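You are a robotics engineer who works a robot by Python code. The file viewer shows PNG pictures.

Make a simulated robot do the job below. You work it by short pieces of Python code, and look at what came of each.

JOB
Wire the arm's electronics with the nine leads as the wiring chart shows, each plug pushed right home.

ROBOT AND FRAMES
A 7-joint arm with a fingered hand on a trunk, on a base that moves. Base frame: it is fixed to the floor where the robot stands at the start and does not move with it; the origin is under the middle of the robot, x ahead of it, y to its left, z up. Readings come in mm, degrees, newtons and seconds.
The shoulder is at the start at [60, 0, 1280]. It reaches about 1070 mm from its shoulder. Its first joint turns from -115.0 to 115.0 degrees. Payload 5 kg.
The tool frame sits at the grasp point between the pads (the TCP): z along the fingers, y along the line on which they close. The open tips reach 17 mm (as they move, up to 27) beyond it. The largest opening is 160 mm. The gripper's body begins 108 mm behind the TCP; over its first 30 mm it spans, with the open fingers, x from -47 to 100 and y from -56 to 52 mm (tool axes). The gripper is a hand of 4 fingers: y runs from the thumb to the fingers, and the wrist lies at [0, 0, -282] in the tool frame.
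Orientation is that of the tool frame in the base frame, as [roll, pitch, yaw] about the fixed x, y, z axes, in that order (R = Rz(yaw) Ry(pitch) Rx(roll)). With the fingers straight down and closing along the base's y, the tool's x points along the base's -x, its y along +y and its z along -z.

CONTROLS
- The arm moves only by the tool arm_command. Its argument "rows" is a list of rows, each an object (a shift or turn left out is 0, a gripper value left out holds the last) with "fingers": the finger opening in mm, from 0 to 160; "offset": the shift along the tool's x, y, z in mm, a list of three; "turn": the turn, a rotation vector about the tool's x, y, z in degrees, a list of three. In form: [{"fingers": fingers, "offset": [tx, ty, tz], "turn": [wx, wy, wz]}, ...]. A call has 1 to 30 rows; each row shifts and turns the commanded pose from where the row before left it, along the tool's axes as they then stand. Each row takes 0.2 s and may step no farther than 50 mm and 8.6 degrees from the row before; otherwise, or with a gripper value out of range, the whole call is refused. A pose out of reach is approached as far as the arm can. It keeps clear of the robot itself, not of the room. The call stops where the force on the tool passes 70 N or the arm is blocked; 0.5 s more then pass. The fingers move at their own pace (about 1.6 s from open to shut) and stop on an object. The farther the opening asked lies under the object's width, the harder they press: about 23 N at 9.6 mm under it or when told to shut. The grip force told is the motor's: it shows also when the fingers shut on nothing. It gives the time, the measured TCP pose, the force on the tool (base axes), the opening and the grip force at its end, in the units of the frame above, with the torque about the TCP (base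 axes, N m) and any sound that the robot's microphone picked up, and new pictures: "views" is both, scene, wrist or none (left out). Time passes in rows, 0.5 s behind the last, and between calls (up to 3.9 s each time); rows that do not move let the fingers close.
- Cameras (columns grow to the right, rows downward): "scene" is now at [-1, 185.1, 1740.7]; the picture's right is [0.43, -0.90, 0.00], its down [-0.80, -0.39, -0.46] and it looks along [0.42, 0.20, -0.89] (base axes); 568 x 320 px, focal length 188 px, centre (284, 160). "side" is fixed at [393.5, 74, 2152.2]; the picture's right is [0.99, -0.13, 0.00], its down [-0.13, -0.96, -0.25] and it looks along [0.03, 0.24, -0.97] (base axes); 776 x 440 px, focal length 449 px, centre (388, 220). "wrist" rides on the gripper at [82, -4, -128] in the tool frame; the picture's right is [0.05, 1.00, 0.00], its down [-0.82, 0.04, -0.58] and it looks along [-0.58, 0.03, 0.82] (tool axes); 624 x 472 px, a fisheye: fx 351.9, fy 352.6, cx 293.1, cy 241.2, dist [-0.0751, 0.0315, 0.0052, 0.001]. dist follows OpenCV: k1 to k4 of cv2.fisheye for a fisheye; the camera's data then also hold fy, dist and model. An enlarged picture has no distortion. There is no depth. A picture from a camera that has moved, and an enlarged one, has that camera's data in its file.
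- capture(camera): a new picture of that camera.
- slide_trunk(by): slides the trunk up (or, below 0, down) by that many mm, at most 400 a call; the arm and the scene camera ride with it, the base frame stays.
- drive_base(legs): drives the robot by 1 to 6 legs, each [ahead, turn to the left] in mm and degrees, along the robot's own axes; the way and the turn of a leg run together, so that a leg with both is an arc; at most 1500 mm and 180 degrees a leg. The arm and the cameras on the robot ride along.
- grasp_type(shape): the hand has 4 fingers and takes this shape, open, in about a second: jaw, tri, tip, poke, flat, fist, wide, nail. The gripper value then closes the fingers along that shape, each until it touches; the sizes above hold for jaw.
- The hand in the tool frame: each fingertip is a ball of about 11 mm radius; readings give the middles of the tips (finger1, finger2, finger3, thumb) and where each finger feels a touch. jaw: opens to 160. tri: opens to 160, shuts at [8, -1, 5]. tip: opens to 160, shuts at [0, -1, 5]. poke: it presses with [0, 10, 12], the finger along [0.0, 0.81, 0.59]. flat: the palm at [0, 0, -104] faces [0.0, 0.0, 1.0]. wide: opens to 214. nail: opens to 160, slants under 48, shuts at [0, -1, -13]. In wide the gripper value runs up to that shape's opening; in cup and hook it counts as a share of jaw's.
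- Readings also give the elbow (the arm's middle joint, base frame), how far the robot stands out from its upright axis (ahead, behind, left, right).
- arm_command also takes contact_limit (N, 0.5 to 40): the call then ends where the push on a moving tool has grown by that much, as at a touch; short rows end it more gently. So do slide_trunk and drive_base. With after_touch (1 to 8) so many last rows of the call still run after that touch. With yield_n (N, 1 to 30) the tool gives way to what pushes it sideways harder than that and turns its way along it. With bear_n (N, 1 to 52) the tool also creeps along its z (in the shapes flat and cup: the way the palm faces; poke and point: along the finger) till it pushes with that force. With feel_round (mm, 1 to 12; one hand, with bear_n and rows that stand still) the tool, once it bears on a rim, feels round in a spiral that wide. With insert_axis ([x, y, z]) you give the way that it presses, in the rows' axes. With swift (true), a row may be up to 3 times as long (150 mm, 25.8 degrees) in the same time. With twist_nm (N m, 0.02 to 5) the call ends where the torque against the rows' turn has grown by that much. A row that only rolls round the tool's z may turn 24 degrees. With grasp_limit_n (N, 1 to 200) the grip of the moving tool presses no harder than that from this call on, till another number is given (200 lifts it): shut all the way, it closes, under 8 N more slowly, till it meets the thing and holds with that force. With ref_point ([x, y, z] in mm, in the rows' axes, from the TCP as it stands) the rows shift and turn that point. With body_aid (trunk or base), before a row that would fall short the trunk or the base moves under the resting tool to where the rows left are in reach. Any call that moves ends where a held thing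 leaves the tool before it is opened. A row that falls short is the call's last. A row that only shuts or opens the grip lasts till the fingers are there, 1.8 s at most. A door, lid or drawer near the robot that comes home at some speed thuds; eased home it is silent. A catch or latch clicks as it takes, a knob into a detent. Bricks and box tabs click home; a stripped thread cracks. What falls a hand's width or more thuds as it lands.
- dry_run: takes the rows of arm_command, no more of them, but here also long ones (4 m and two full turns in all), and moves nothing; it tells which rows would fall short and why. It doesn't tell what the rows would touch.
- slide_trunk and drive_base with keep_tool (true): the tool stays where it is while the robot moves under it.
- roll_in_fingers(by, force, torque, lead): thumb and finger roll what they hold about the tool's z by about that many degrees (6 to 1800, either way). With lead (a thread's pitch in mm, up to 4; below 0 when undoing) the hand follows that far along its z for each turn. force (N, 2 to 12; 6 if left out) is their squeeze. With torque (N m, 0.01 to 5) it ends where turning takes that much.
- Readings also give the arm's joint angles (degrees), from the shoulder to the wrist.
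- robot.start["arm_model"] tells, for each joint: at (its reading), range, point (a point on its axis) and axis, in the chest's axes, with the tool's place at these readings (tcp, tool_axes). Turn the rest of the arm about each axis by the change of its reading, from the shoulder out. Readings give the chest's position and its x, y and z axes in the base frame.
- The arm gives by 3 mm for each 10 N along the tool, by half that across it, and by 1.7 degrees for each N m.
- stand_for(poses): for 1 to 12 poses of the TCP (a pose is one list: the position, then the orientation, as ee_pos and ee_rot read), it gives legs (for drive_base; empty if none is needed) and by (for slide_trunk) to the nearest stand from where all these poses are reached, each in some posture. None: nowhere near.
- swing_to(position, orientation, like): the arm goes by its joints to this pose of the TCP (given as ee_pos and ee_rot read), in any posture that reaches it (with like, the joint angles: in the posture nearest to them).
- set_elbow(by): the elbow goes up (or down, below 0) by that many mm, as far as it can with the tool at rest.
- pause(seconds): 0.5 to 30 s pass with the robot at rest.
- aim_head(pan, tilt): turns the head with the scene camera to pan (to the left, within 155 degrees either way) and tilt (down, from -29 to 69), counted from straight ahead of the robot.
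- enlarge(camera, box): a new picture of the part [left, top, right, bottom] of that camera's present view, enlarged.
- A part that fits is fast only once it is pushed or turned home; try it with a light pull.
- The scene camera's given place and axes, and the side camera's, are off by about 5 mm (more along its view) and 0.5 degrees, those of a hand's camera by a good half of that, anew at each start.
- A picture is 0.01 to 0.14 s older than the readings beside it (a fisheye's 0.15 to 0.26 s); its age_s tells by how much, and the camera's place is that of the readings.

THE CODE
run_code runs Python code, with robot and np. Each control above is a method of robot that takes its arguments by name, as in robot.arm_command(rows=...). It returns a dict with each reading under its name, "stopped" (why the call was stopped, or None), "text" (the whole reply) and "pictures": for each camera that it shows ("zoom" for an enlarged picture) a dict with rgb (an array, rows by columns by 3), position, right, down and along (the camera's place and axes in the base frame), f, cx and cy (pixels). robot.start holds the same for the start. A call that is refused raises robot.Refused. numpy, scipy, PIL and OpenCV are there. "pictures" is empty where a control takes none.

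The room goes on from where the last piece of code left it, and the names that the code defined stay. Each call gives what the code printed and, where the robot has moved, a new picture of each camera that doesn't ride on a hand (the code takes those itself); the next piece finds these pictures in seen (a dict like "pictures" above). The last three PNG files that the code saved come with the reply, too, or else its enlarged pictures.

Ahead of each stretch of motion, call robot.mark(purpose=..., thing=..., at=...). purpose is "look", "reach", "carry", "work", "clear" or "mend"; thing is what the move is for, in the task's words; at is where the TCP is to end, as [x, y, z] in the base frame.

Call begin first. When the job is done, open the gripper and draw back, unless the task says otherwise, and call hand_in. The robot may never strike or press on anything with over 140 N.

Request:
begin()

```text
The code runs in /workdir/runs/start0.
t: 0.0
ee_pos: [518.3, -108.3, 1328.8]
ee_rot: [-179.9, 0.0, -180.0]
contact_force: [-0.8, 0.1, 0.9]
moment: [0.01, -0.02, 0.04]
gripper_width: 160.3
finger_force: 0.1
shape: jaw
fingertips: [[29.9, 89.2, 7.3], [0.4, 90.5, 7.4], [-29.7, 90.8, 7.0], [0.0, -91.7, 4.1]]
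joint angles: [-19.9, 7.3, -36.4, 97.0, -23.0, 92.2, -134.7]
elbow: [144.4, 6.8, 1659.6]
trunk travel left (down, up): [-889.0, 101.0]
robot x, y, heading: [0.5, 1.7, -0.1]
stands out: [586.0, 302.0, 345.0, 345.0]
chest position: [0.7, -0.2, 1279.9]
chest axes: [[1.0, 0.0, 0.0], [0.0, 1.0, -0.0001], [0.0, 0.0001, 1.0]]
head pan, tilt: [25.8, 62.4]
at 0 s; pictures: scene, side
```

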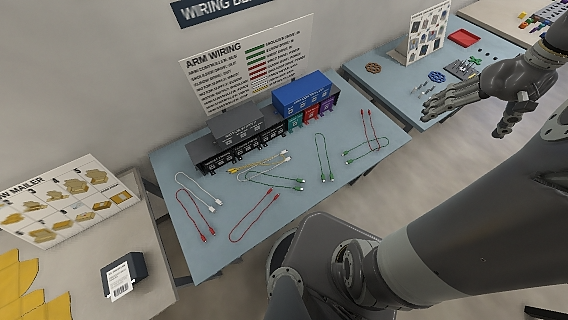

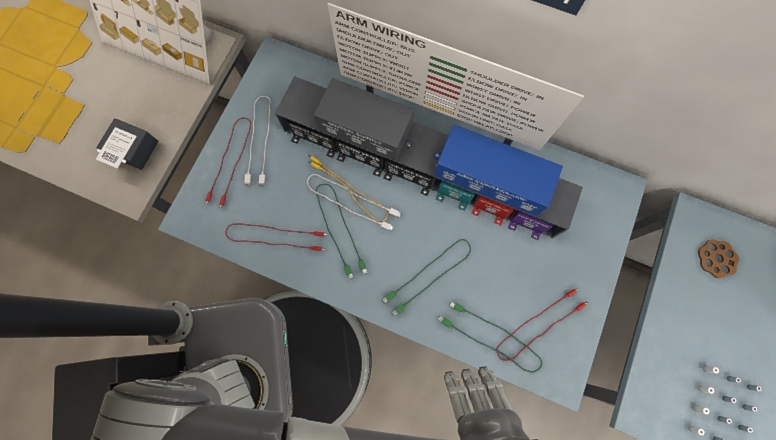

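```python
import numpy as np, json
from PIL import Image
print({k:v for k,v in robot.start.items() if k not in('pictures','text')})
for k,p in robot.start['pictures'].items():
    print(k,{a:b for a,b in p.items() if a!='rgb'})
def save(p,name,scale=1):
    im=Image.fromarray(np.asarray(p['rgb']).astype(np.uint8))
    if scale!=1: im=im.resize((int(im.width*scale),int(im.height*scale)),Image.LANCZOS)
    im.save(name)
r=robot.enlarge(camera='scene',box=[170,10,320,120]); print(r['text']); save(r['pictures']['zoom'],'a.png')
r=robot.enlarge(camera='side',box=[320,0,590,150]); save(r['pictures']['zoom'],'b.png')
r=robot.enlarge(camera='scene',box=[180,70,350,180]); save(r['pictures']['zoom'],'c.png')
```

```text
{'stopped': None, 't': 0.0, 'ee_pos': [518.3, -108.3, 1328.8], 'ee_rot': [-179.9, 0.0, -180.0], 'contact_force': [-0.8, 0.1, 0.9], 'moment': [0.01, -0.02, 0.04], 'gripper_width': 160.3, 'finger_force': 0.1, 'shape': 'jaw', 'fingertips': [[29.9, 89.2, 7.3], [0.4, 90.5, 7.4], [-29.7, 90.8, 7.0], [0.0, -91.7, 4.1]], 'joint angles': [-19.9, 7.3, -36.4, 97.0, -23.0, 92.2, -134.7], 'elbow': [144.4, 6.8, 1659.6], 'trunk travel left (down, up)': [-889.0, 101.0], 'robot x, y, heading': [0.5, 1.7, -0.1], 'stands out': [586.0, 302.0, 345.0, 345.0], 'chest position': [0.7, -0.2, 1279.9], 'chest axes': [[1.0, 0.0, 0.0], [0.0, 1.0, -0.0001], [0.0, 0.0001, 1.0]], 'head pan, tilt': [25.8, 62.4], 'arm_model': {'at': [-19.85, 7.25, -36.36, 97.0, -23.04, 92.17, -134.7], 'range': [[-112.0, 112.0], [-18.0, 155.0], [-147.0, 147.0], [2.0, 147.0], [-164.0, 164.0], [-164.0, 164.0], [-172.0, 172.0]], 'point': [[60.0, -0.1, -99.9], [60.0, -0.1, 0.1], [73.7, 4.9, 115.2], [143.5, 5.2, 379.8], [269.9, -30.9, 390.4], [518.9, -108.3, 331.1], [518.9, -108.3, 261.1]], 'axis': [[0.0, 0.0001, -1.0],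 [-0.3396, 0.9406, 0.0], [0.1187, 0.0428, 0.992], [0.2796, 0.9572, -0.0748], [0.9312, -0.2893, -0.2218], [0.6093, 0.6155, -0.5], [0.0001, 0.0002, -1.0]], 'slides': [False, False, False, False, False, False, False], 'tcp': [518.9, -108.2, 49.4], 'tool_axes': [[-1.0, 0.0002, -0.0001], [0.0002, 1.0, 0.0002], [0.0001, 0.0002, -1.0]]}}
scene {'position': array([-1.0000e+00,  1.8510e+02,  1.7407e+03]), 'right': array([ 0.4345, -0.9007,  0.    ]), 'down': array([-0.7985, -0.3852, -0.4625]), 'along': array([ 0.4166,  0.2009, -0.8866]), 'f': 187.6, 'cx': 284.0, 'cy': 160.0, 'age_s': 0.032}
wrist {'position': array([ 437.2, -110.9, 1457.9]), 'right': array([-5.100e-02,  9.987e-01, -2.000e-04]), 'down': array([0.8159, 0.0418, 0.5767]), 'along': array([ 0.576 ,  0.0293, -0.817 ]), 'f': 351.9, 'cx': 293.1, 'cy': 241.2, 'fy': 352.6, 'dist': array([-0.0751,  0.0315,  0.0052,  0.001 ]), 'model': 'fisheye', 'age_s': 0.191}
side {'position': array([ 393.5,   74. , 2152.2]), 'right': array([ 0.991 , -0.1336,  0.    ]), 'down': array([-0.1295, -0.9607, -0.2455]), 'along': array([ 0.0328,  0.2433, -0.9694]), 'f': 449.1, 'cx': 388.0, 'cy': 220.0, 'age_s': 0.039}
2.91 times; it has an f, cx and cy of its own
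at 0 s; pictures: a.png, b.png, c.png
```

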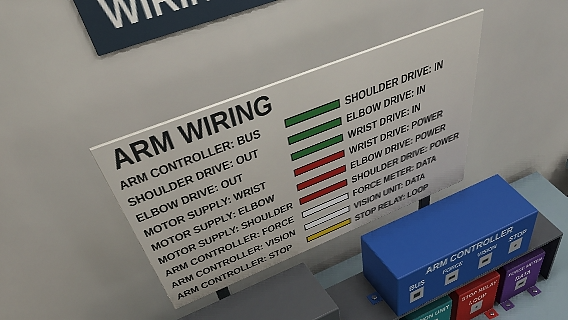

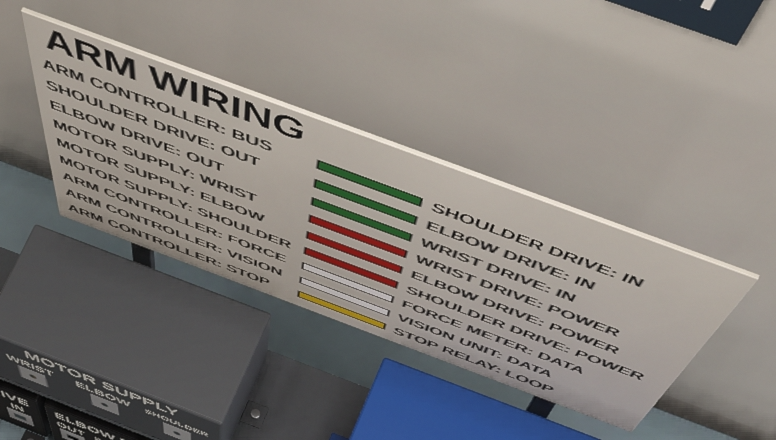

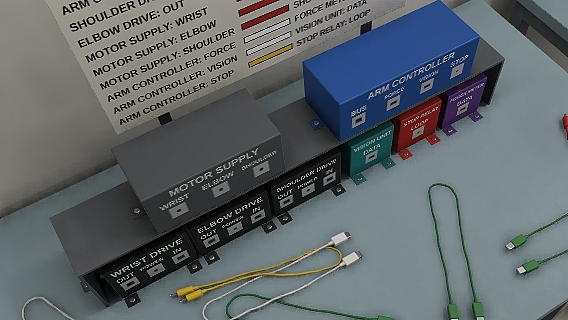

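```python
Z={}
def zoom(cam,box,name=None,scale=1):
    r=robot.enlarge(camera=cam,box=[int(b) for b in box]); p=r['pictures']['zoom']
    if name: save(p,name,scale)
    return p
Z['s1']=zoom('scene',[190,125,270,170],'a.png',2)
Z['s2']=zoom('scene',[235,105,315,150],'b.png',2)
Z['s3']=zoom('scene',[270,85,350,130],'c.png',2)
print({a:b for a,b in Z['s1'].items() if a!='rgb'}, Z['s1']['rgb'].shape)
```

```text
{'position': array([-1.0000e+00,  1.8510e+02,  1.7407e+03]), 'right': array([ 0.4345, -0.9007,  0.    ]), 'down': array([-0.7985, -0.3852, -0.4625]), 'along': array([ 0.4166,  0.2009, -0.8866]), 'f': 1331.7, 'cx': 667.4, 'cy': 248.8, 'age_s': 0.032} (320, 568, 3)
at 0 s; pictures: a.png, b.png, c.png
```

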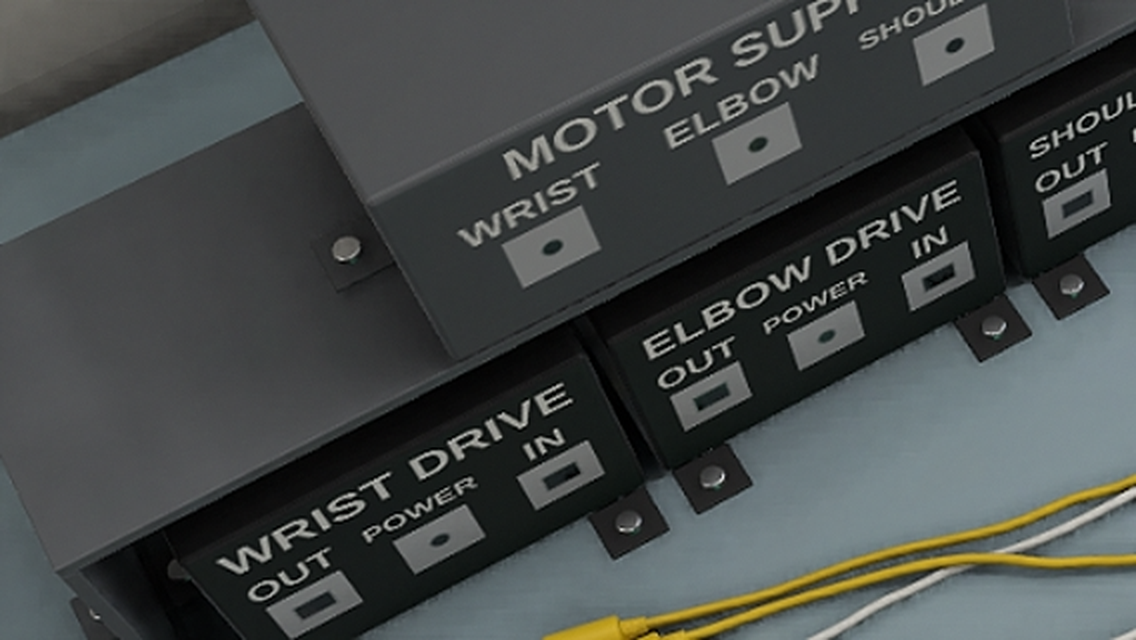

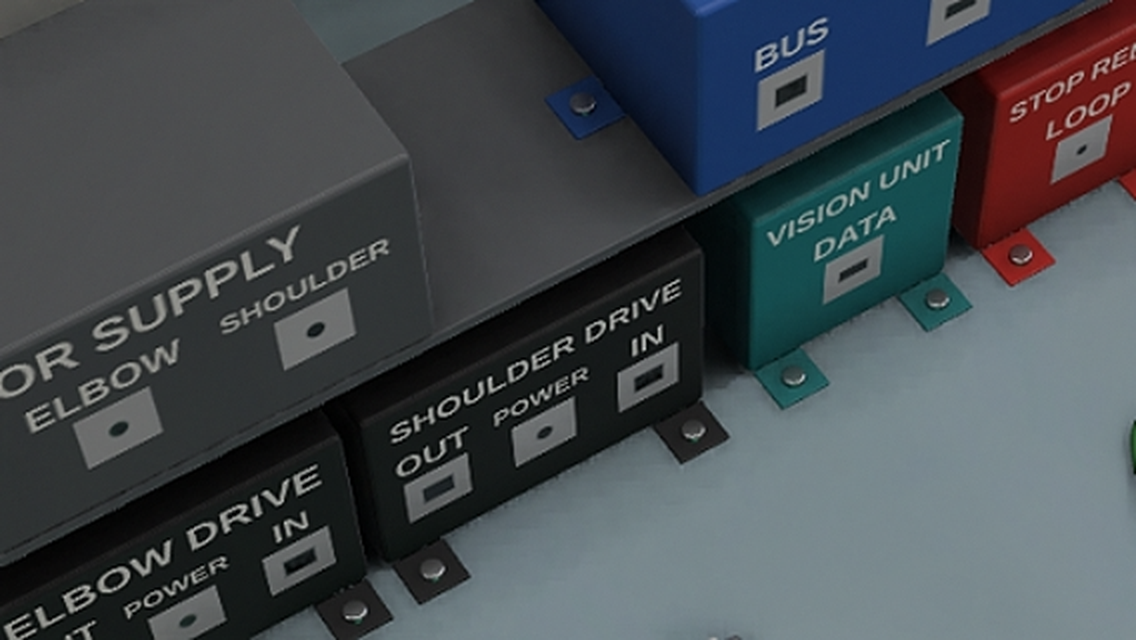

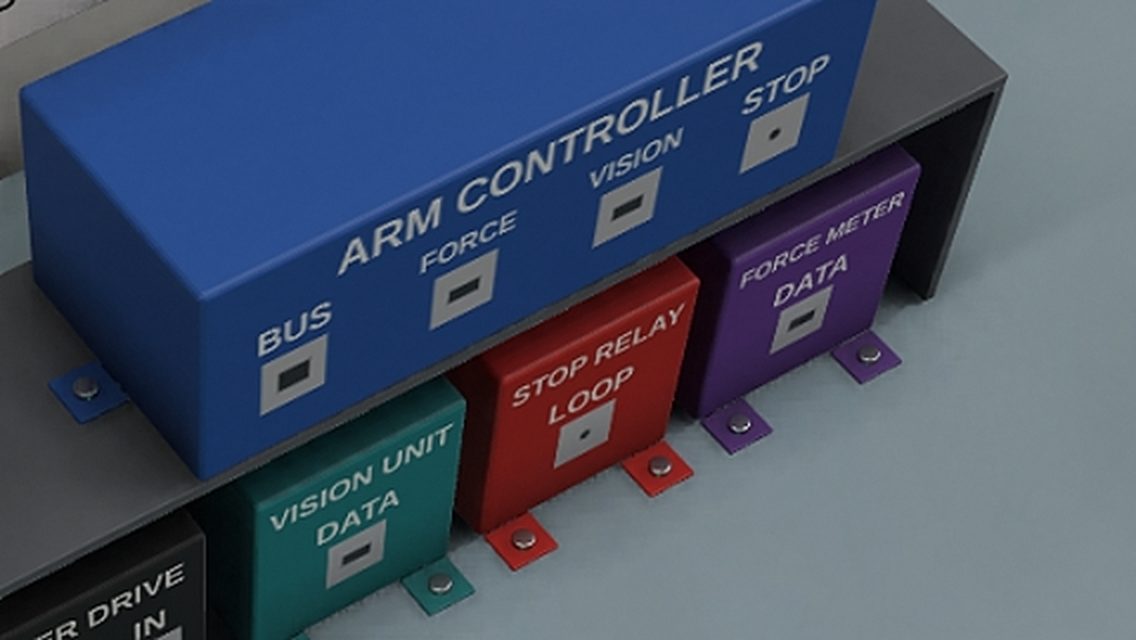

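```python
Z['d1']=zoom('side',[185,150,315,224],'a.png',1.5)
Z['d2']=zoom('side',[290,145,420,240],'b.png',1.5)
Z['d3']=zoom('side',[300,225,480,330],'c.png',1.5)
```

```text
at 0 s; pictures: a.png, b.png, c.png
```

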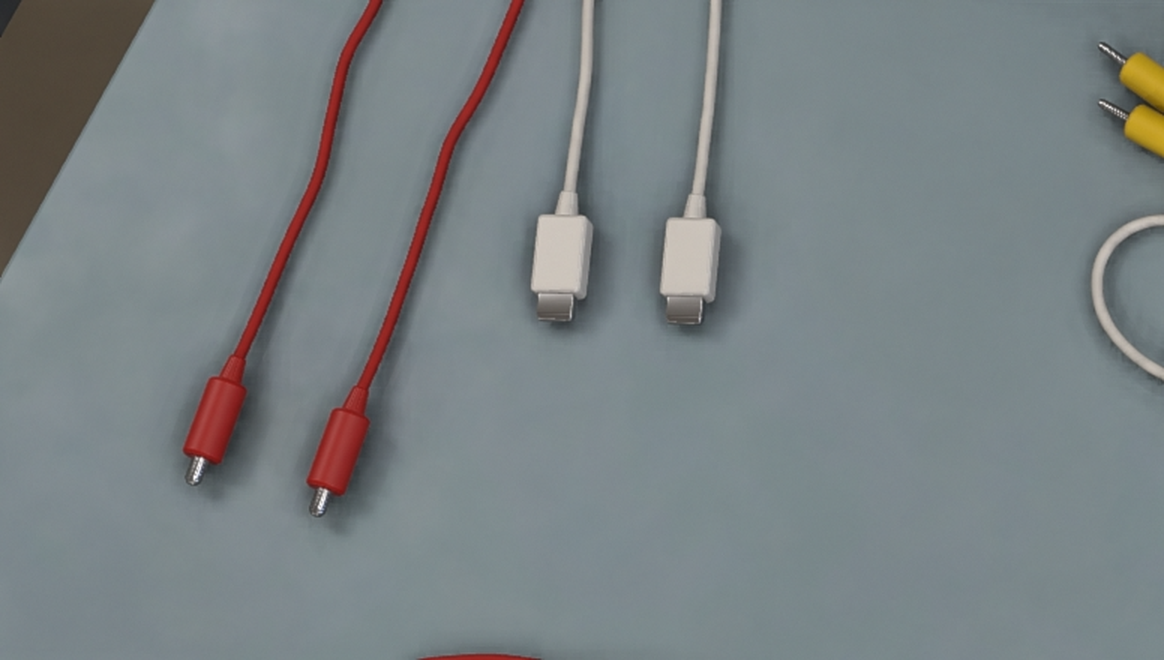

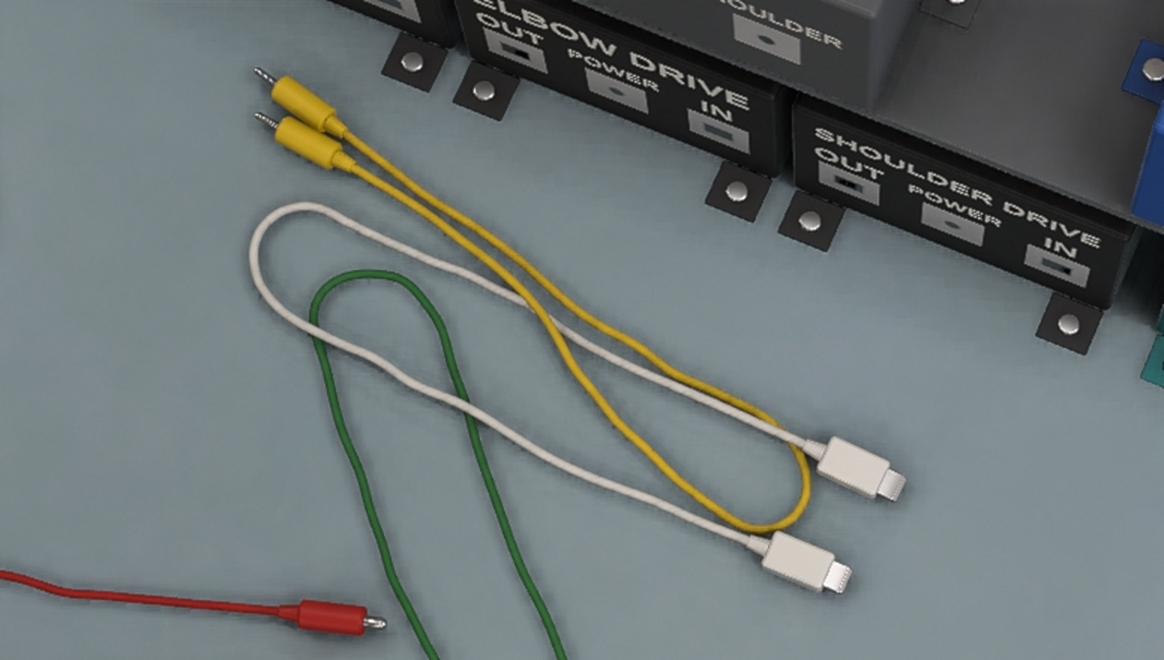

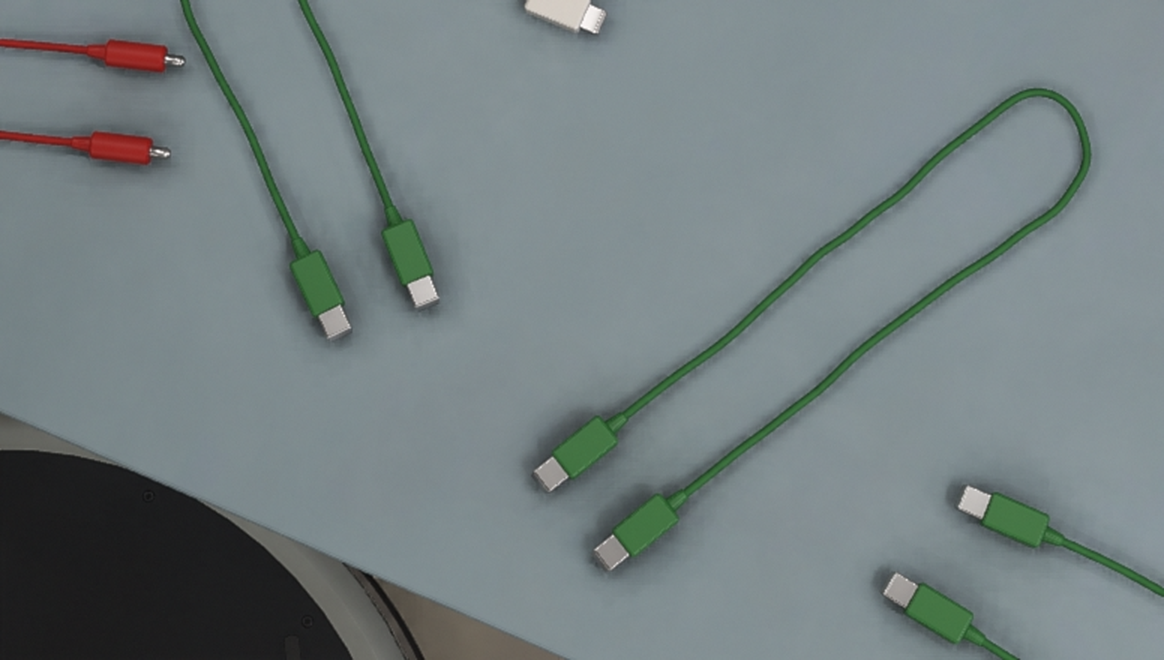

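```python
import cv2, time
from scipy.spatial.transform import Rotation as Rot
from scipy.optimize import least_squares
def cam(p):
    d={k:(np.array(v,float) if k in('position','right','down','along','dist') else v) for k,v in p.items() if k!='rgb'}
    return d
def Rc(c):
    R=np.array([c['right'],c['down'],c['along']]).T
    U,_,Vt=np.linalg.svd(R); return U@Vt
def ray(c,u,v):
    if c.get('model')=='fisheye':
        K=np.array([[c['f'],0,c['cx']],[0,c['fy'],c['cy']],[0,0,1]])
        q=cv2.fisheye.undistortPoints(np.array([[[u,v]]],float),K,np.array(c['dist']))[0,0]
        d=np.array([q[0],q[1],1])
    else: d=np.array([(u-c['cx'])/c['f'],(v-c['cy'])/c.get('fy',c['f']),1])
    d=Rc(c)@d; return d/np.linalg.norm(d)
def proj(c,P):
    P=np.asarray(P,float); q=(P-c['position'])@Rc(c)
    if c.get('model')=='fisheye':
        r=np.hypot(q[...,0],q[...,1]); th=np.arctan2(r,q[...,2]); k=c['dist']
        td=th*(1+k[0]*th**2+k[1]*th**4+k[2]*th**6+k[3]*th**8); s=td/np.maximum(r,1e-9)
        return np.stack([c['cx']+c['f']*q[...,0]*s,c['cy']+c['fy']*q[...,1]*s],-1)
    return np.stack([c['cx']+c['f']*q[...,0]/q[...,2],c['cy']+c.get('fy',c['f'])*q[...,1]/q[...,2]],-1)
def tri(obs):
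    A=np.zeros((3,3));b=np.zeros(3)
    for c,u,v in obs:
        d=ray(c,u,v);M=np.eye(3)-np.outer(d,d);A+=M;b+=M@c['position']
    P=np.linalg.solve(A,b)
    e=[np.linalg.norm(np.cross(P-c['position'],ray(c,u,v))) for c,u,v in obs]
    return P,e
def onplane(c,u,v,z=None,n=None,p0=None):
    d=ray(c,u,v)
    if z is not None: n=np.array([0,0,1.]);p0=np.array([0,0,z])
    t=(p0-c['position'])@n/(d@n); return c['position']+t*d
def mosaic(name,box,S=6):
    W,H={'side':(776,440),'scene':(568,320)}[name]
    base=cam(robot.capture(camera=name)['pictures'][name])
    tw,th=int(W/S),int(H/S)
    out=np.zeros((int((box[3]-box[1])*S),int((box[2]-box[0])*S),3),np.float32); wt=np.zeros(out.shape[:2],np.float32)
    c=dict(base); c['f']=base['f']*S; c['cx']=(base['cx']-box[0])*S; c['cy']=(base['cy']-box[1])*S
    for y in range(box[1],box[3],th-4):
        for x in range(box[0],box[2],tw-4):
            x0=min(x,W-tw);y0=min(y,H-th)
            p=zoom(name,[x0,y0,x0+tw,y0+th])
            s=c['f']/p['f']
            # pixel index convention: centre of pixel i is i+0.5
            M=np.array([[s,0,c['cx']-s*p['cx']+0.5*s-0.5],[0,s,c['cy']-s*p['cy']+0.5*s-0.5]])
            im=np.asarray(p['rgb']).astype(np.float32)
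            w=np.zeros(im.shape[:2],np.float32); w[3:-3,3:-3]=1
            w=cv2.warpAffine(w,M,out.shape[1::-1]); out+=cv2.warpAffine(im,M,out.shape[1::-1],flags=cv2.INTER_CUBIC)*w[...,None]; wt+=w
    out=(out/np.maximum(wt,1e-6)[...,None]).clip(0,255).astype(np.uint8)
    c['rgb']=out; return c
t=time.time()
MS=mosaic('side',[150,30,660,420]); MC=mosaic('scene',[140,55,420,295])
print(time.time()-t, MS['rgb'].shape, MC['rgb'].shape)
save(MS,'a.png',0.5); save(MC,'b.png',0.9)
```

```text
75.46746349334717 (2340, 3060, 3) (1440, 1680, 3)
at 0 s; pictures: a.png, b.png
```

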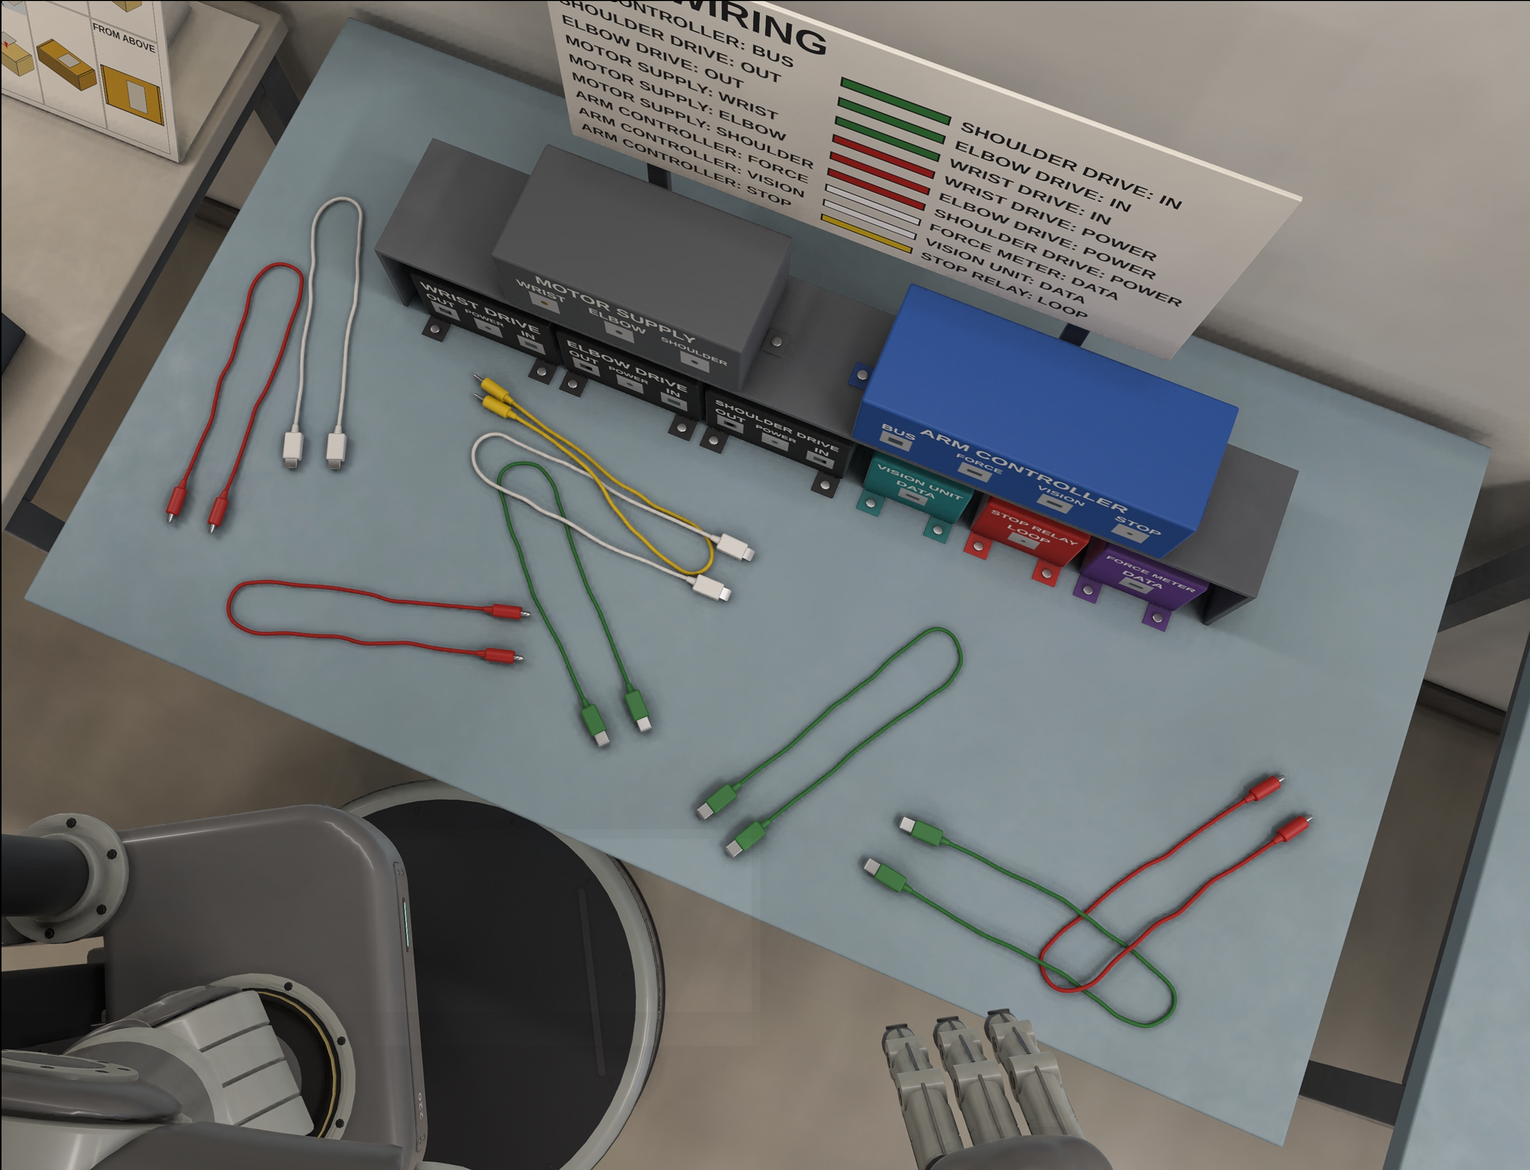

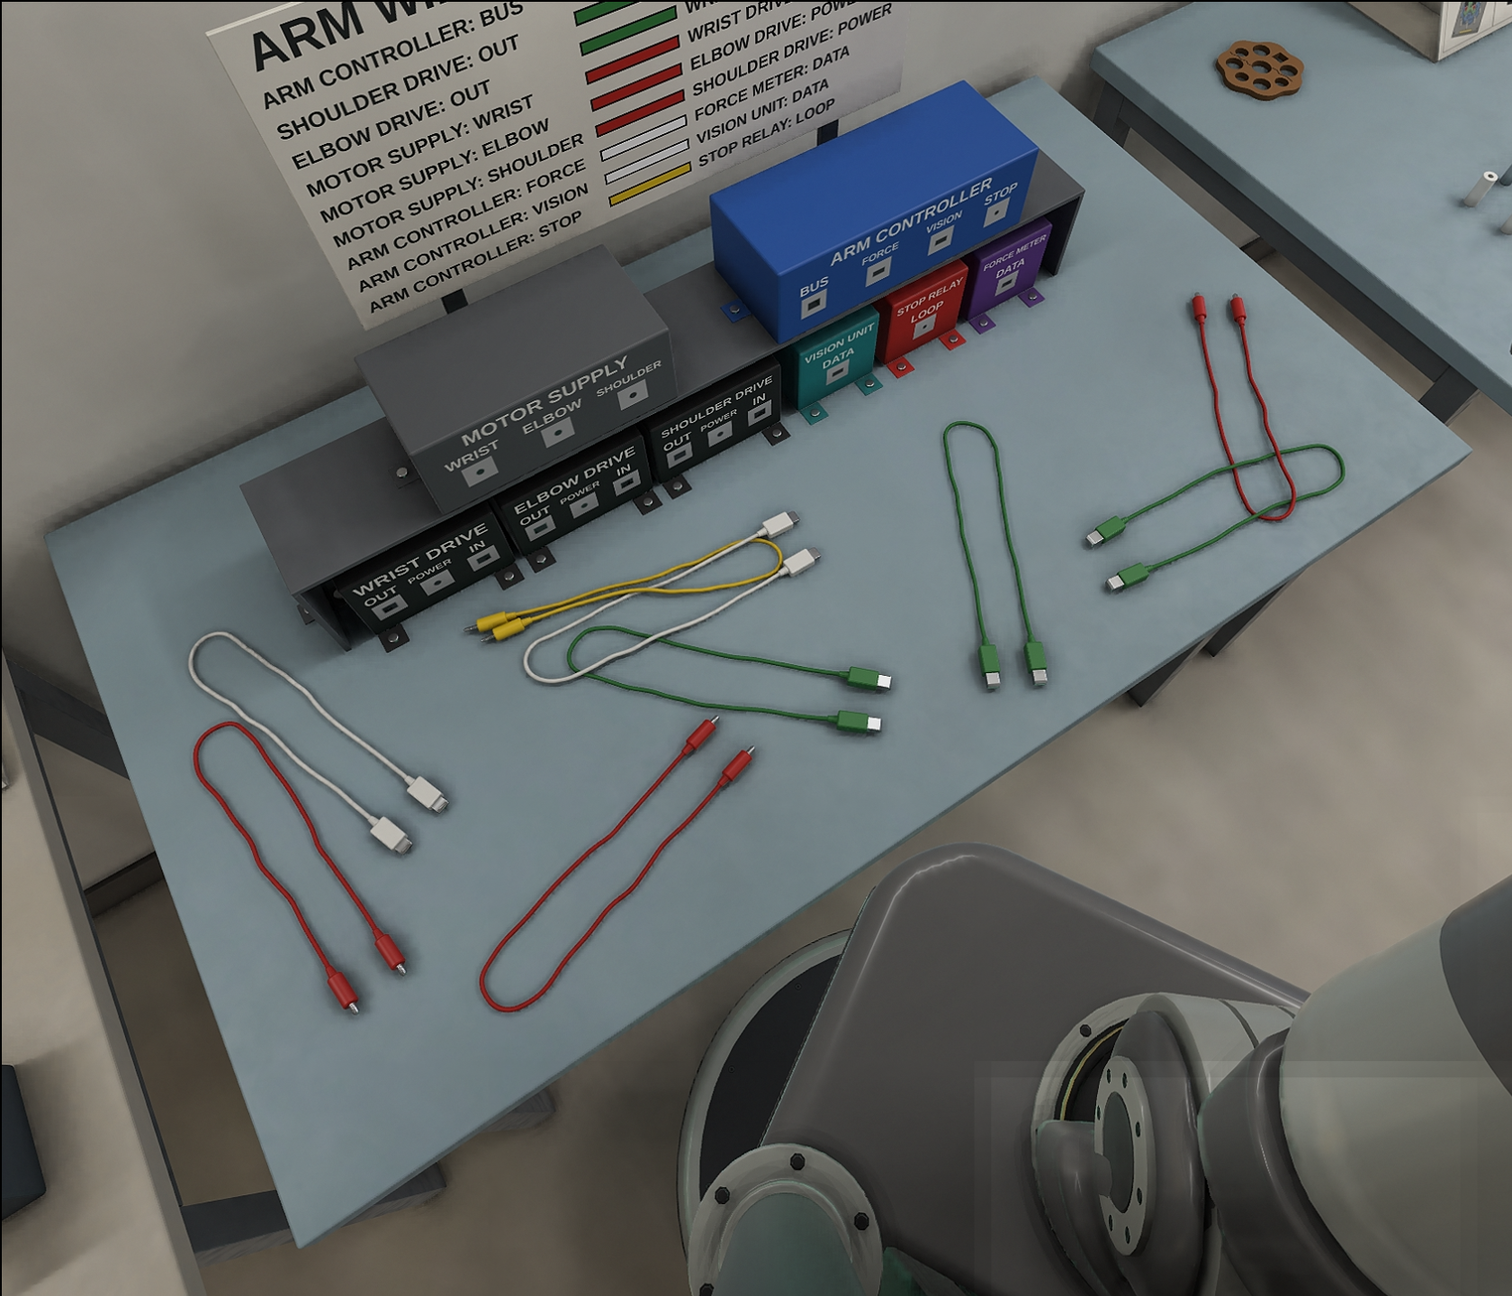

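```python
pts={'sc1':((435,329),(394,638)),'sc2':((541,371),(509,576)),'sc3':((572,384),(541,559)),'sc4':((682,427),(648,502)),'sc5':((713,440),(678,486)),'sc6':((825,485),(777,433)),'sc7':((870,503),(815,413)),'sc8':((937,530),(870,383)),'sc9':((978,546),(902,367)),'sc10':((1047,574),(954,339)),'sc11':((1088,590),(984,323)),'sc12':((1157,618),(1033,297)),
'BL':((352,17),(46,537)),'BR':((1491,450),(1036,78)),'FL':((26,598),(299,1247)),'FR':((1283,1145),(1471,452)),
'W_OUT':((445,311),(389,608)),'W_PWR':((488,328),(437,582)),'W_IN':((531,345),(483,556)),
'E_OUT':((586,367),(540,528)),'E_PWR':((629,383),(584,505)),'E_IN':((674,401),(627,482)),
'S_OUT':((730,424),(679,455)),'S_PWR':((775,441),(720,433)),'S_IN':((820,459),(760,412)),
'V_DATA':((913,497),(838,371)),'LOOP':((1023,541),(924,326)),'F_DATA':((1135,585),(1007,283)),
'M_W':((544,302),(480,471)),'M_E':((619,332),(558,432)),'M_S':((695,362),(633,395)),
'BUS':((895,440),(814,304)),'FORCE':((975,472),(878,272)),'VISION':((1055,503),(940,241)),'STOP':((1130,533),(996,213)),
'shelfFL':((376,250),(296,592)),'shelfFR':((1256,596),(1084,190)),'blueTFL':((861,403),(779,275)),'blueTFR':((1196,531),(1037,150)),'blueTBL':((911,285),(711,196)),'chartTR':((1301,198),(0,0))}
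del pts['chartTR']
P3={}
for k,(a,b) in pts.items():
    P,e=tri([(MS,a[0]*2,a[1]*2),(MC,b[0]/.9,b[1]/.9)]); P3[k]=P; print(k,P.round(1),np.round(e,1))
```

```text
sc1 [186.6 686.1 859. ] [6.1 6.1]
sc2 [290.2 624.2 859.4] [6.7 6.7]
sc3 [320.1 606.  859.2] [6.6 6.6]
sc4 [425.5 545.  855.8] [7.4 7.4]
sc5 [454.7 525.9 858.1] [7.6 7.6]
sc6 [559.8 463.8 856.2] [7.8 7.8]
sc7 [601.6 438.9 855.4] [8.1 8.1]
sc8 [662.8 401.4 857.3] [8.4 8.4]
sc9 [700.8 379.8 854.3] [9. 9.]
sc10 [763.6 342.5 853.3] [9. 9.]
sc11 [800.6 320.8 852.8] [9.4 9.4]
sc12 [862.4 283.8 851.9] [9.7 9.7]
BL [ 126.3 1078.3  846.4] [7.2 7.2]
BR [1244.1  410.7  839.6] [11.8 11.8]
FL [-243.8  462.3  846.5] [2.3 2.3]
FR [ 875.5 -208.9  835.4] [10. 10.]
W_OUT [203.1 690.5 889.4] [5.5 5.5]
W_PWR [244.7 665.1 891.2] [5.7 5.7]
W_IN [285.9 639.7 894.2] [5.5 5.5]
E_OUT [337.7 610.3 889.3] [6.1 6.1]
E_PWR [378.4 585.9 890.3] [7.1 7.1]
E_IN [420.4 561.3 889.4] [7. 7.]
S_OUT [472.4 530.7 887.4] [6.8 6.8]
S_PWR [513.9 506.  888.5] [7.5 7.5]
S_IN [554.9 480.9 889.2] [7.8 7.8]
V_DATA [639.1 430.2 888.4] [7.8 7.8]
LOOP [737.7 372.1 886.2] [8.1 8.1]
F_DATA [836.1 313.  886.1] [9.4 9.4]
M_W [ 312.8  624.2 1015.6] [6.3 6.3]
M_E [ 377.   586.2 1014.3] [6.3 6.3]
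M_S [ 441.6  548.3 1012.4] [6.6 6.6]
BUS [ 608.1  448.6 1012.9] [8.1 8.1]
FORCE [ 674.1  410.9 1009.6] [7.8 7.8]
VISION [ 739.1  372.8 1008.5] [8.3 8.3]
STOP [ 799.   336.6 1008.5] [8.6 8.6]
shelfFL [158.5 714.8 983.6] [6.3 6.3]
shelfFR [911.3 271.7 972.3] [9.4 9.4]
blueTFL [ 573.9  467.  1073.5] [6.2 6.2]
blueTFR [ 834.6  318.4 1063.8] [7.9 7.9]
blueTBL [ 635.1  567.9 1072.4] [7.9 7.9]
at 0 s; pictures: none, as the robot has not moved
```

```python
W0=robot.capture(camera='wrist')['pictures']['wrist']; save(W0,'a.png',2)
Z['hand_side']=zoom('side',[420,360,549,433],'b.png',1.5)
Z['hand_scene']=zoom('scene',[415,40,568,150],'c.png',2)
```

```text
at 0 s; pictures: a.png, b.png, c.png
```

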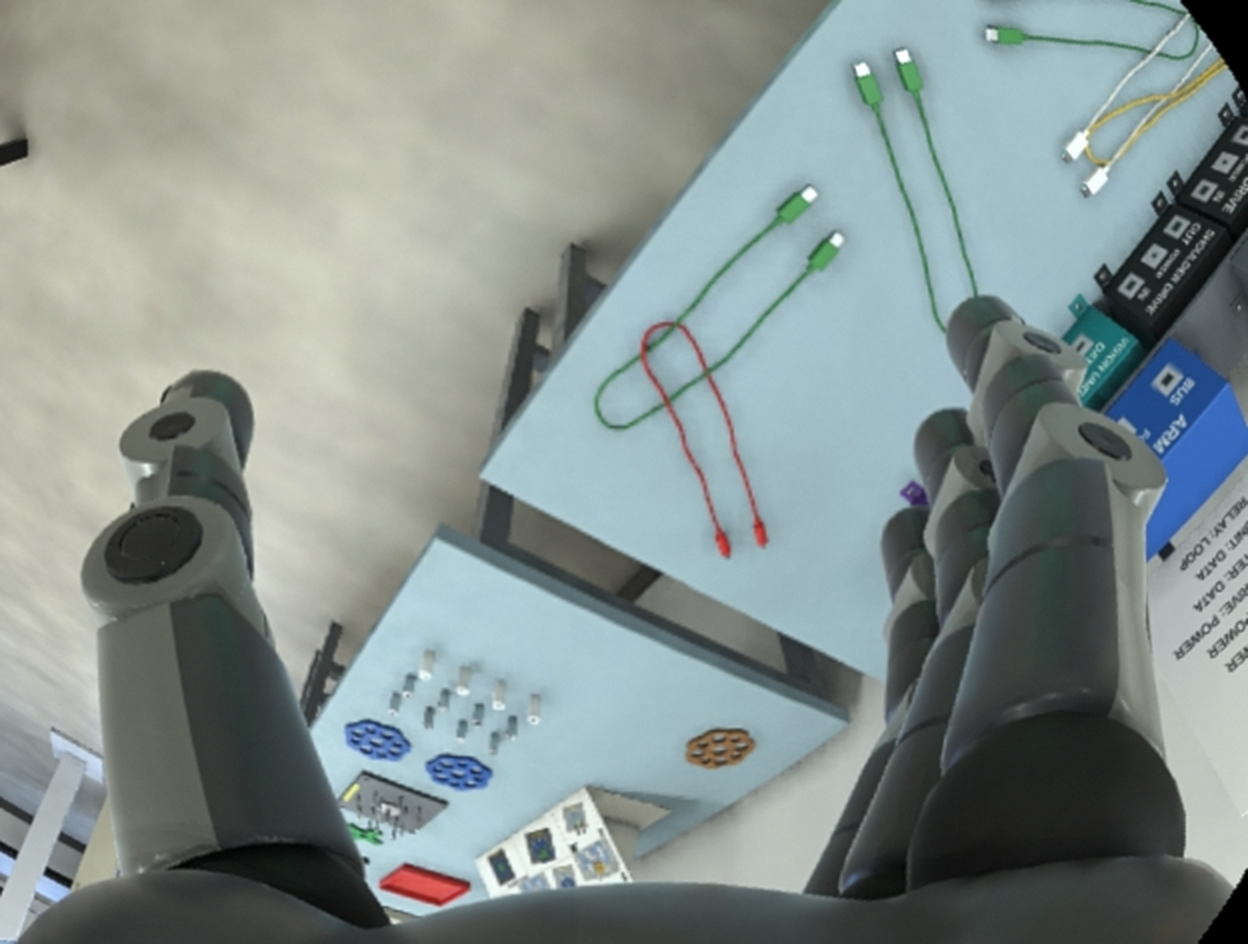

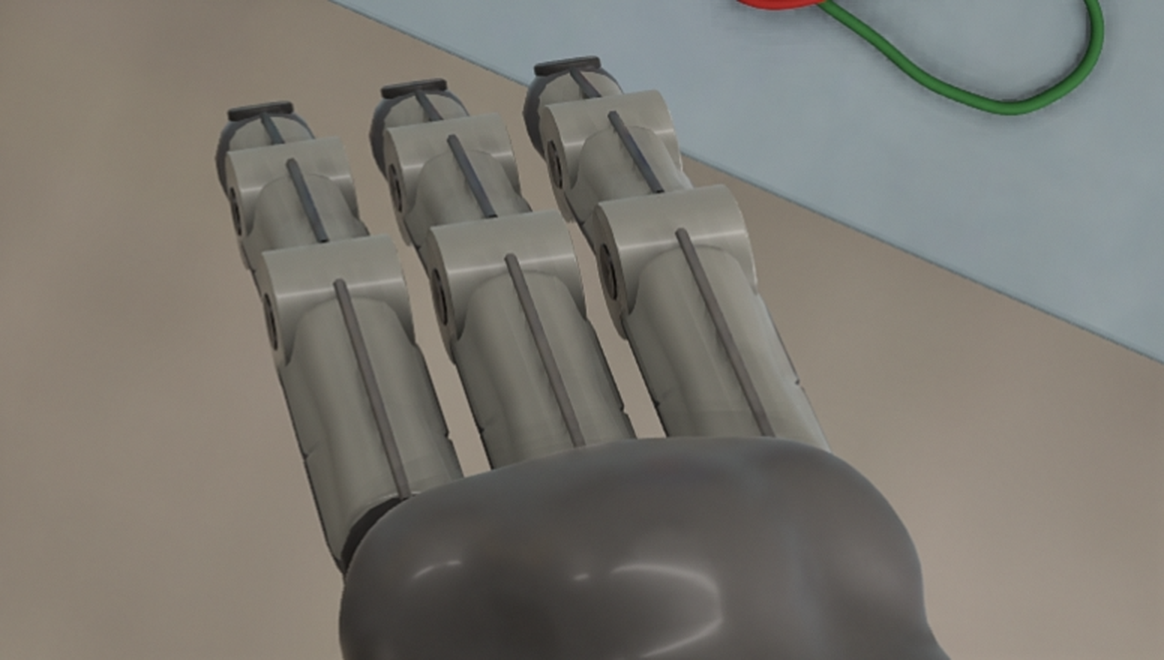

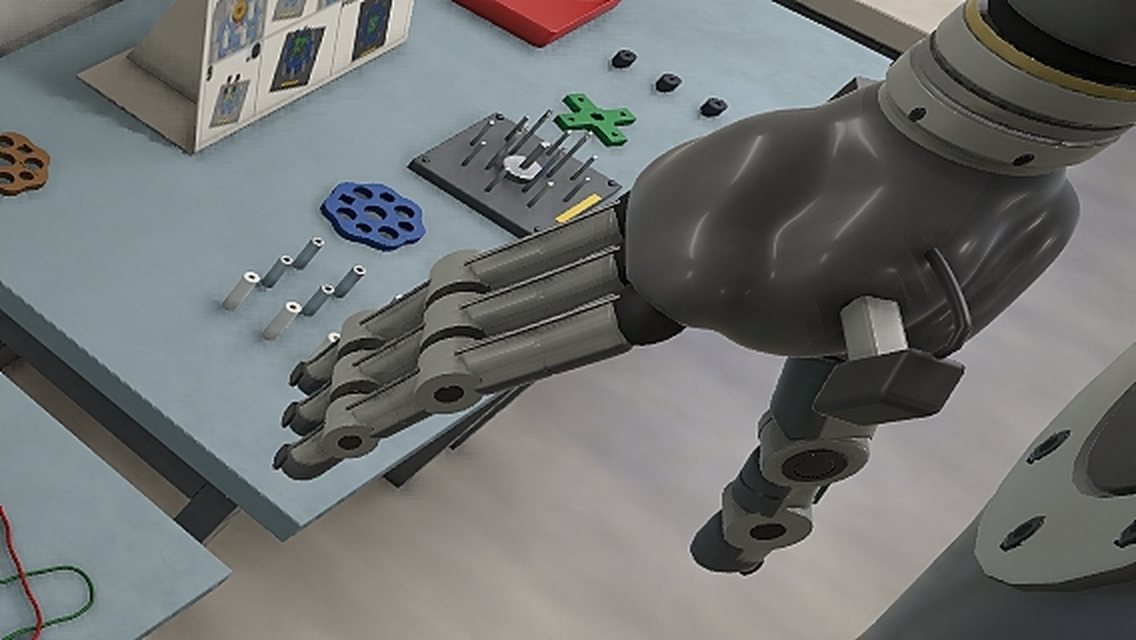

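```python
cW0=cam(W0)
wp={'FR':(481,474),'BUS':(1168,380),'S_IN':(1132,285),'S_PWR':(1155,255),'S_OUT':(1180,226),'E_IN':(1207,191),'E_PWR':(1226,163),'sc7':(1079,305),'sc6':(1103,273),'sc5':(1160,203),'sc4':(1176,183),
'g1':(862,70),'g2':(903,56),'g3':(809,193),'g4':(836,240),'g5':(993,35),'r1':(724,544),'r2':(760,532),'w1':(1076,146),'w2':(1096,181)}
pts.update({'g1':((734,848),(1040,677)),'g2':((704,811),(992,680)),'g3':((871,866),(1114,583)),'g4':((906,824),(1094,537)),'g5':((643,723),(884,681)),'g6':((601,738),(874,724)),'r1':((1293,827),(1238,310)),'r2':((1265,789),(1199,308)),'w1':((709,587),(799,563)),'w2':((733,546),(779,525))})
def adj(c,x):
    d={k:v for k,v in c.items()}
    R=Rot.from_rotvec(np.radians(x[3:6])).as_matrix()@Rc(c)
    d['position']=c['position']+x[:3]; d['right'],d['down'],d['along']=R.T
    return d
names=list(pts)
for k,(a,b) in pts.items(): P3[k]=tri([(MS,a[0]*2,a[1]*2),(MC,b[0]/.9,b[1]/.9)])[0]
groups=[[k for k in names if k.startswith('sc')],['BL','BR','FL','FR'],['W_OUT','W_PWR','W_IN','E_OUT','E_PWR','E_IN','S_OUT','S_PWR','S_IN'],['M_W','M_E','M_S'],['BUS','FORCE','VISION','STOP']]
def res(x):
    cs,cc,cw=adj(MS,x[:6]),adj(MC,x[6:12]),adj(cW0,x[12:18]); P=dict(zip(names,x[18:].reshape(-1,3)))
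    r=[x[:3]/6,x[3:6]/.5,x[6:9]/6,x[9:12]/.5,x[12:15]/3,x[15:18]/.3]
    for k in names:
        a,b=pts[k]
        r+=[(proj(cs,P[k])-np.array(a)*2)/2,(proj(cc,P[k])-np.array(b)/.9)/1.2]
        if k in wp: r.append((proj(cw,P[k])-np.array(wp[k])/2)/.8)
    for g in groups:
        z=np.array([P[k][2] for k in g]); r.append((z-z.mean())/.5)
    return np.concatenate(r)
x0=np.concatenate([np.zeros(18)]+[P3[k] for k in names])
s=least_squares(res,x0,loss='soft_l1'); print(s.cost,len(s.fun)); print(s.x[:18].reshape(3,6).round(2))
XS,XC=s.x[:6].copy(),s.x[6:12].copy()
P3=dict(zip(names,s.x[18:].reshape(-1,3)))
U=P3['sc12']-P3['sc1']; U[2]=0; U/=np.linalg.norm(U); N=np.array([-U[1],U[0],0]); print(U,N,np.degrees(np.arctan2(U[1],U[0])))
for k in names: print(k,P3[k].round(1),'u,n',round(P3[k]@U,1),round(P3[k]@N,1))
```

```text
16.810579008943627 290
[[-1.07  0.54 -2.06 -0.27  0.12 -0.21]
 [-1.98  0.34  0.95  0.18 -0.16  0.48]
 [ 0.76 -0.22  0.25 -0.13 -0.23 -0.08]]
[ 0.85877569 -0.51235175  0.        ] [0.51235175 0.85877569 0.        ] -30.82060590323494
sc1 [184.2 686.  858.5] u,n -193.3 683.5
sc2 [288.  624.6 858.5] u,n -72.6 683.9
sc3 [317.9 606.3 858.5] u,n -37.6 683.6
sc4 [422.8 544.4 858.4] u,n 84.2 684.1
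sc5 [452.6 526.1 858.5] u,n 119.1 683.7
sc6 [556.8 463.7 858.4] u,n 240.6 683.5
sc7 [598.4 438.9 858.4] u,n 289.1 683.5
sc8 [660.4 402.1 858.5] u,n 361.1 683.7
sc9 [697.2 380.  858.4] u,n 404.0 683.6
sc10 [759.3 342.9 858.4] u,n 476.4 683.5
sc11 [796.  321.3 858.4] u,n 519.0 683.7
sc12 [857.1 284.5 858.4] u,n 590.3 683.5
BL [ 122.8 1079.   844.4] u,n -447.4 989.5
BR [1237.6  411.8  844.5] u,n 851.9 987.7
FL [-246.2  461.7  844.4] u,n -448.0 270.3
FR [ 870.  -204.7  844.4] u,n 852.0 270.0
W_OUT [200.5 689.1 891.5] u,n -180.9 694.6
W_PWR [242.3 664.7 891.5] u,n -132.5 695.0
W_IN [283.8 640.9 891.6] u,n -84.7 695.8
E_OUT [335.1 609.3 891.5] u,n -24.4 695.0
E_PWR [376.1 585.6 891.5] u,n 23.0 695.6
E_IN [417.8 561.  891.6] u,n 71.4 695.8
S_OUT [469.  529.8 891.6] u,n 131.4 695.2
S_PWR [510.7 505.5 891.5] u,n 179.6 695.7
S_IN [551.9 480.9 891.6] u,n 227.6 695.7
V_DATA [635.8 430.2 891.9] u,n 325.6 695.2
LOOP [733.9 372.3 890.4] u,n 439.5 695.7
F_DATA [831.8 313.8 890.8] u,n 553.5 695.6
M_W [ 310.5  624.7 1015. ] u,n -53.4 695.6
M_E [ 374.6  586.2 1014.9] u,n 21.4 695.4
M_S [ 438.8  547.8 1014.9] u,n 96.1 695.2
BUS [ 605.9  449.8 1013.4] u,n 289.9 696.7
FORCE [ 670.5  410.9 1013.3] u,n 365.2 696.4
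VISION [ 734.8  373.  1013.2] u,n 439.9 696.8
STOP [ 794.4  337.1 1013.2] u,n 509.5 696.5
shelfFL [155.9 714.9 982.8] u,n -232.3 693.8
shelfFR [906.4 272.8 977.1] u,n 638.7 698.7
blueTFL [ 570.9  466.9 1075.9] u,n 251.0 693.5
blueTFR [ 830.2  319.1 1067.8] u,n 549.5 699.4
blueTBL [ 631.9  568.1 1074.1] u,n 251.6 811.6
g1 [416.1 122.6 862.7] u,n 294.5 318.4
g2 [393.2 160.7 862.8] u,n 255.3 339.5
g3 [540.8  89.3 861.1] u,n 418.7 353.8
g4 [580.1 122.7 862.8] u,n 435.3 402.6
g5 [346.8 250.2 865.8] u,n 169.6 392.5
g6 [305.  241.7 865.5] u,n 138.1 363.9
r1 [940.7  69.4 858.9] u,n 772.3 541.6
r2 [923.  108.6 859. ] u,n 737.0 566.1
w1 [427.2 375.5 859.3] u,n 174.4 541.3
w2 [456.3 412.5 861.2] u,n 180.5 588.0
at 0 s; pictures: none, as the robot has not moved
```

```python
from PIL import ImageDraw
ZZ=np.array([0,0,1.]); B=np.array([U,N,ZZ]).T   # bench -> base
def b2w(p): return np.asarray(p,float)@B.T
def w2b(p): return np.asarray(p,float)@B
def rect(c,ur,nr,z,s=1.,grid=50,name=None):
    uu,nn=np.meshgrid(ur[0]+(np.arange(int((ur[1]-ur[0])*s))+.5)/s,nr[1]-(np.arange(int((nr[1]-nr[0])*s))+.5)/s)
    px=proj(c,b2w(np.stack([uu,nn,np.full_like(uu,z)],-1))).astype(np.float32)-0.5
    im=cv2.remap(np.asarray(c['rgb']).astype(np.uint8),px[...,0],px[...,1],cv2.INTER_CUBIC)
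    I=Image.fromarray(im)
    if grid:
        d=ImageDraw.Draw(I,'RGBA')
        for u in np.arange(np.ceil(ur[0]/grid)*grid,ur[1],grid):
            x=(u-ur[0])*s; d.line([x,0,x,I.height],fill=(255,255,0,50)); d.text((x+2,2),'%d'%u,fill=(255,255,0,255))
        for n in np.arange(np.ceil(nr[0]/grid)*grid,nr[1],grid):
            y=(nr[1]-n)*s; d.line([0,y,I.width,y],fill=(255,255,0,50)); d.text((2,y+2),'%d'%n,fill=(255,255,0,255))
    if name: I.save(name)
    return I
cMS,cMC=adj(MS,XS),adj(MC,XC)
rect(cMS,(-470,870),(250,850),860,1.2,name='a.png')
def crop(c,P,half,scale):
    x,y=proj(c,P); I=Image.fromarray(c['rgb']).crop((int(x-half),int(y-half),int(x+half),int(y+half))); return I.resize((int(I.width*scale),int(I.height*scale)),Image.LANCZOS)
def sheet(ims,cols,name):
    w=max(i.width for i in ims);h=max(i.height for i in ims);S=Image.new('RGB',(w*cols,h*((len(ims)+cols-1)//cols)))
    for k,i in enumerate(ims): S.paste(i,(k%cols*w,k//cols*h))
    S.save(name)
sheet([crop(cMC,P,50,5) for P in [(P3['g1']+P3['g2'])/2+[10,10,0],(P3['g3']+P3['g4'])/2+[10,-5,0],(P3['g5']+P3['g6'])/2+[0,10,0],(P3['w1']+P3['w2'])/2,b2w([-270,510,860]),b2w([-85,600,860])]],3,'b.png')
sheet([crop(cMC,P3[k],19,10) for k in ['W_OUT','W_IN','E_OUT','E_IN','S_OUT','S_IN','V_DATA','F_DATA','BUS','FORCE','VISION','STOP']],4,'c.png')
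```

```text
at 0 s; pictures: a.png, b.png, c.png
```

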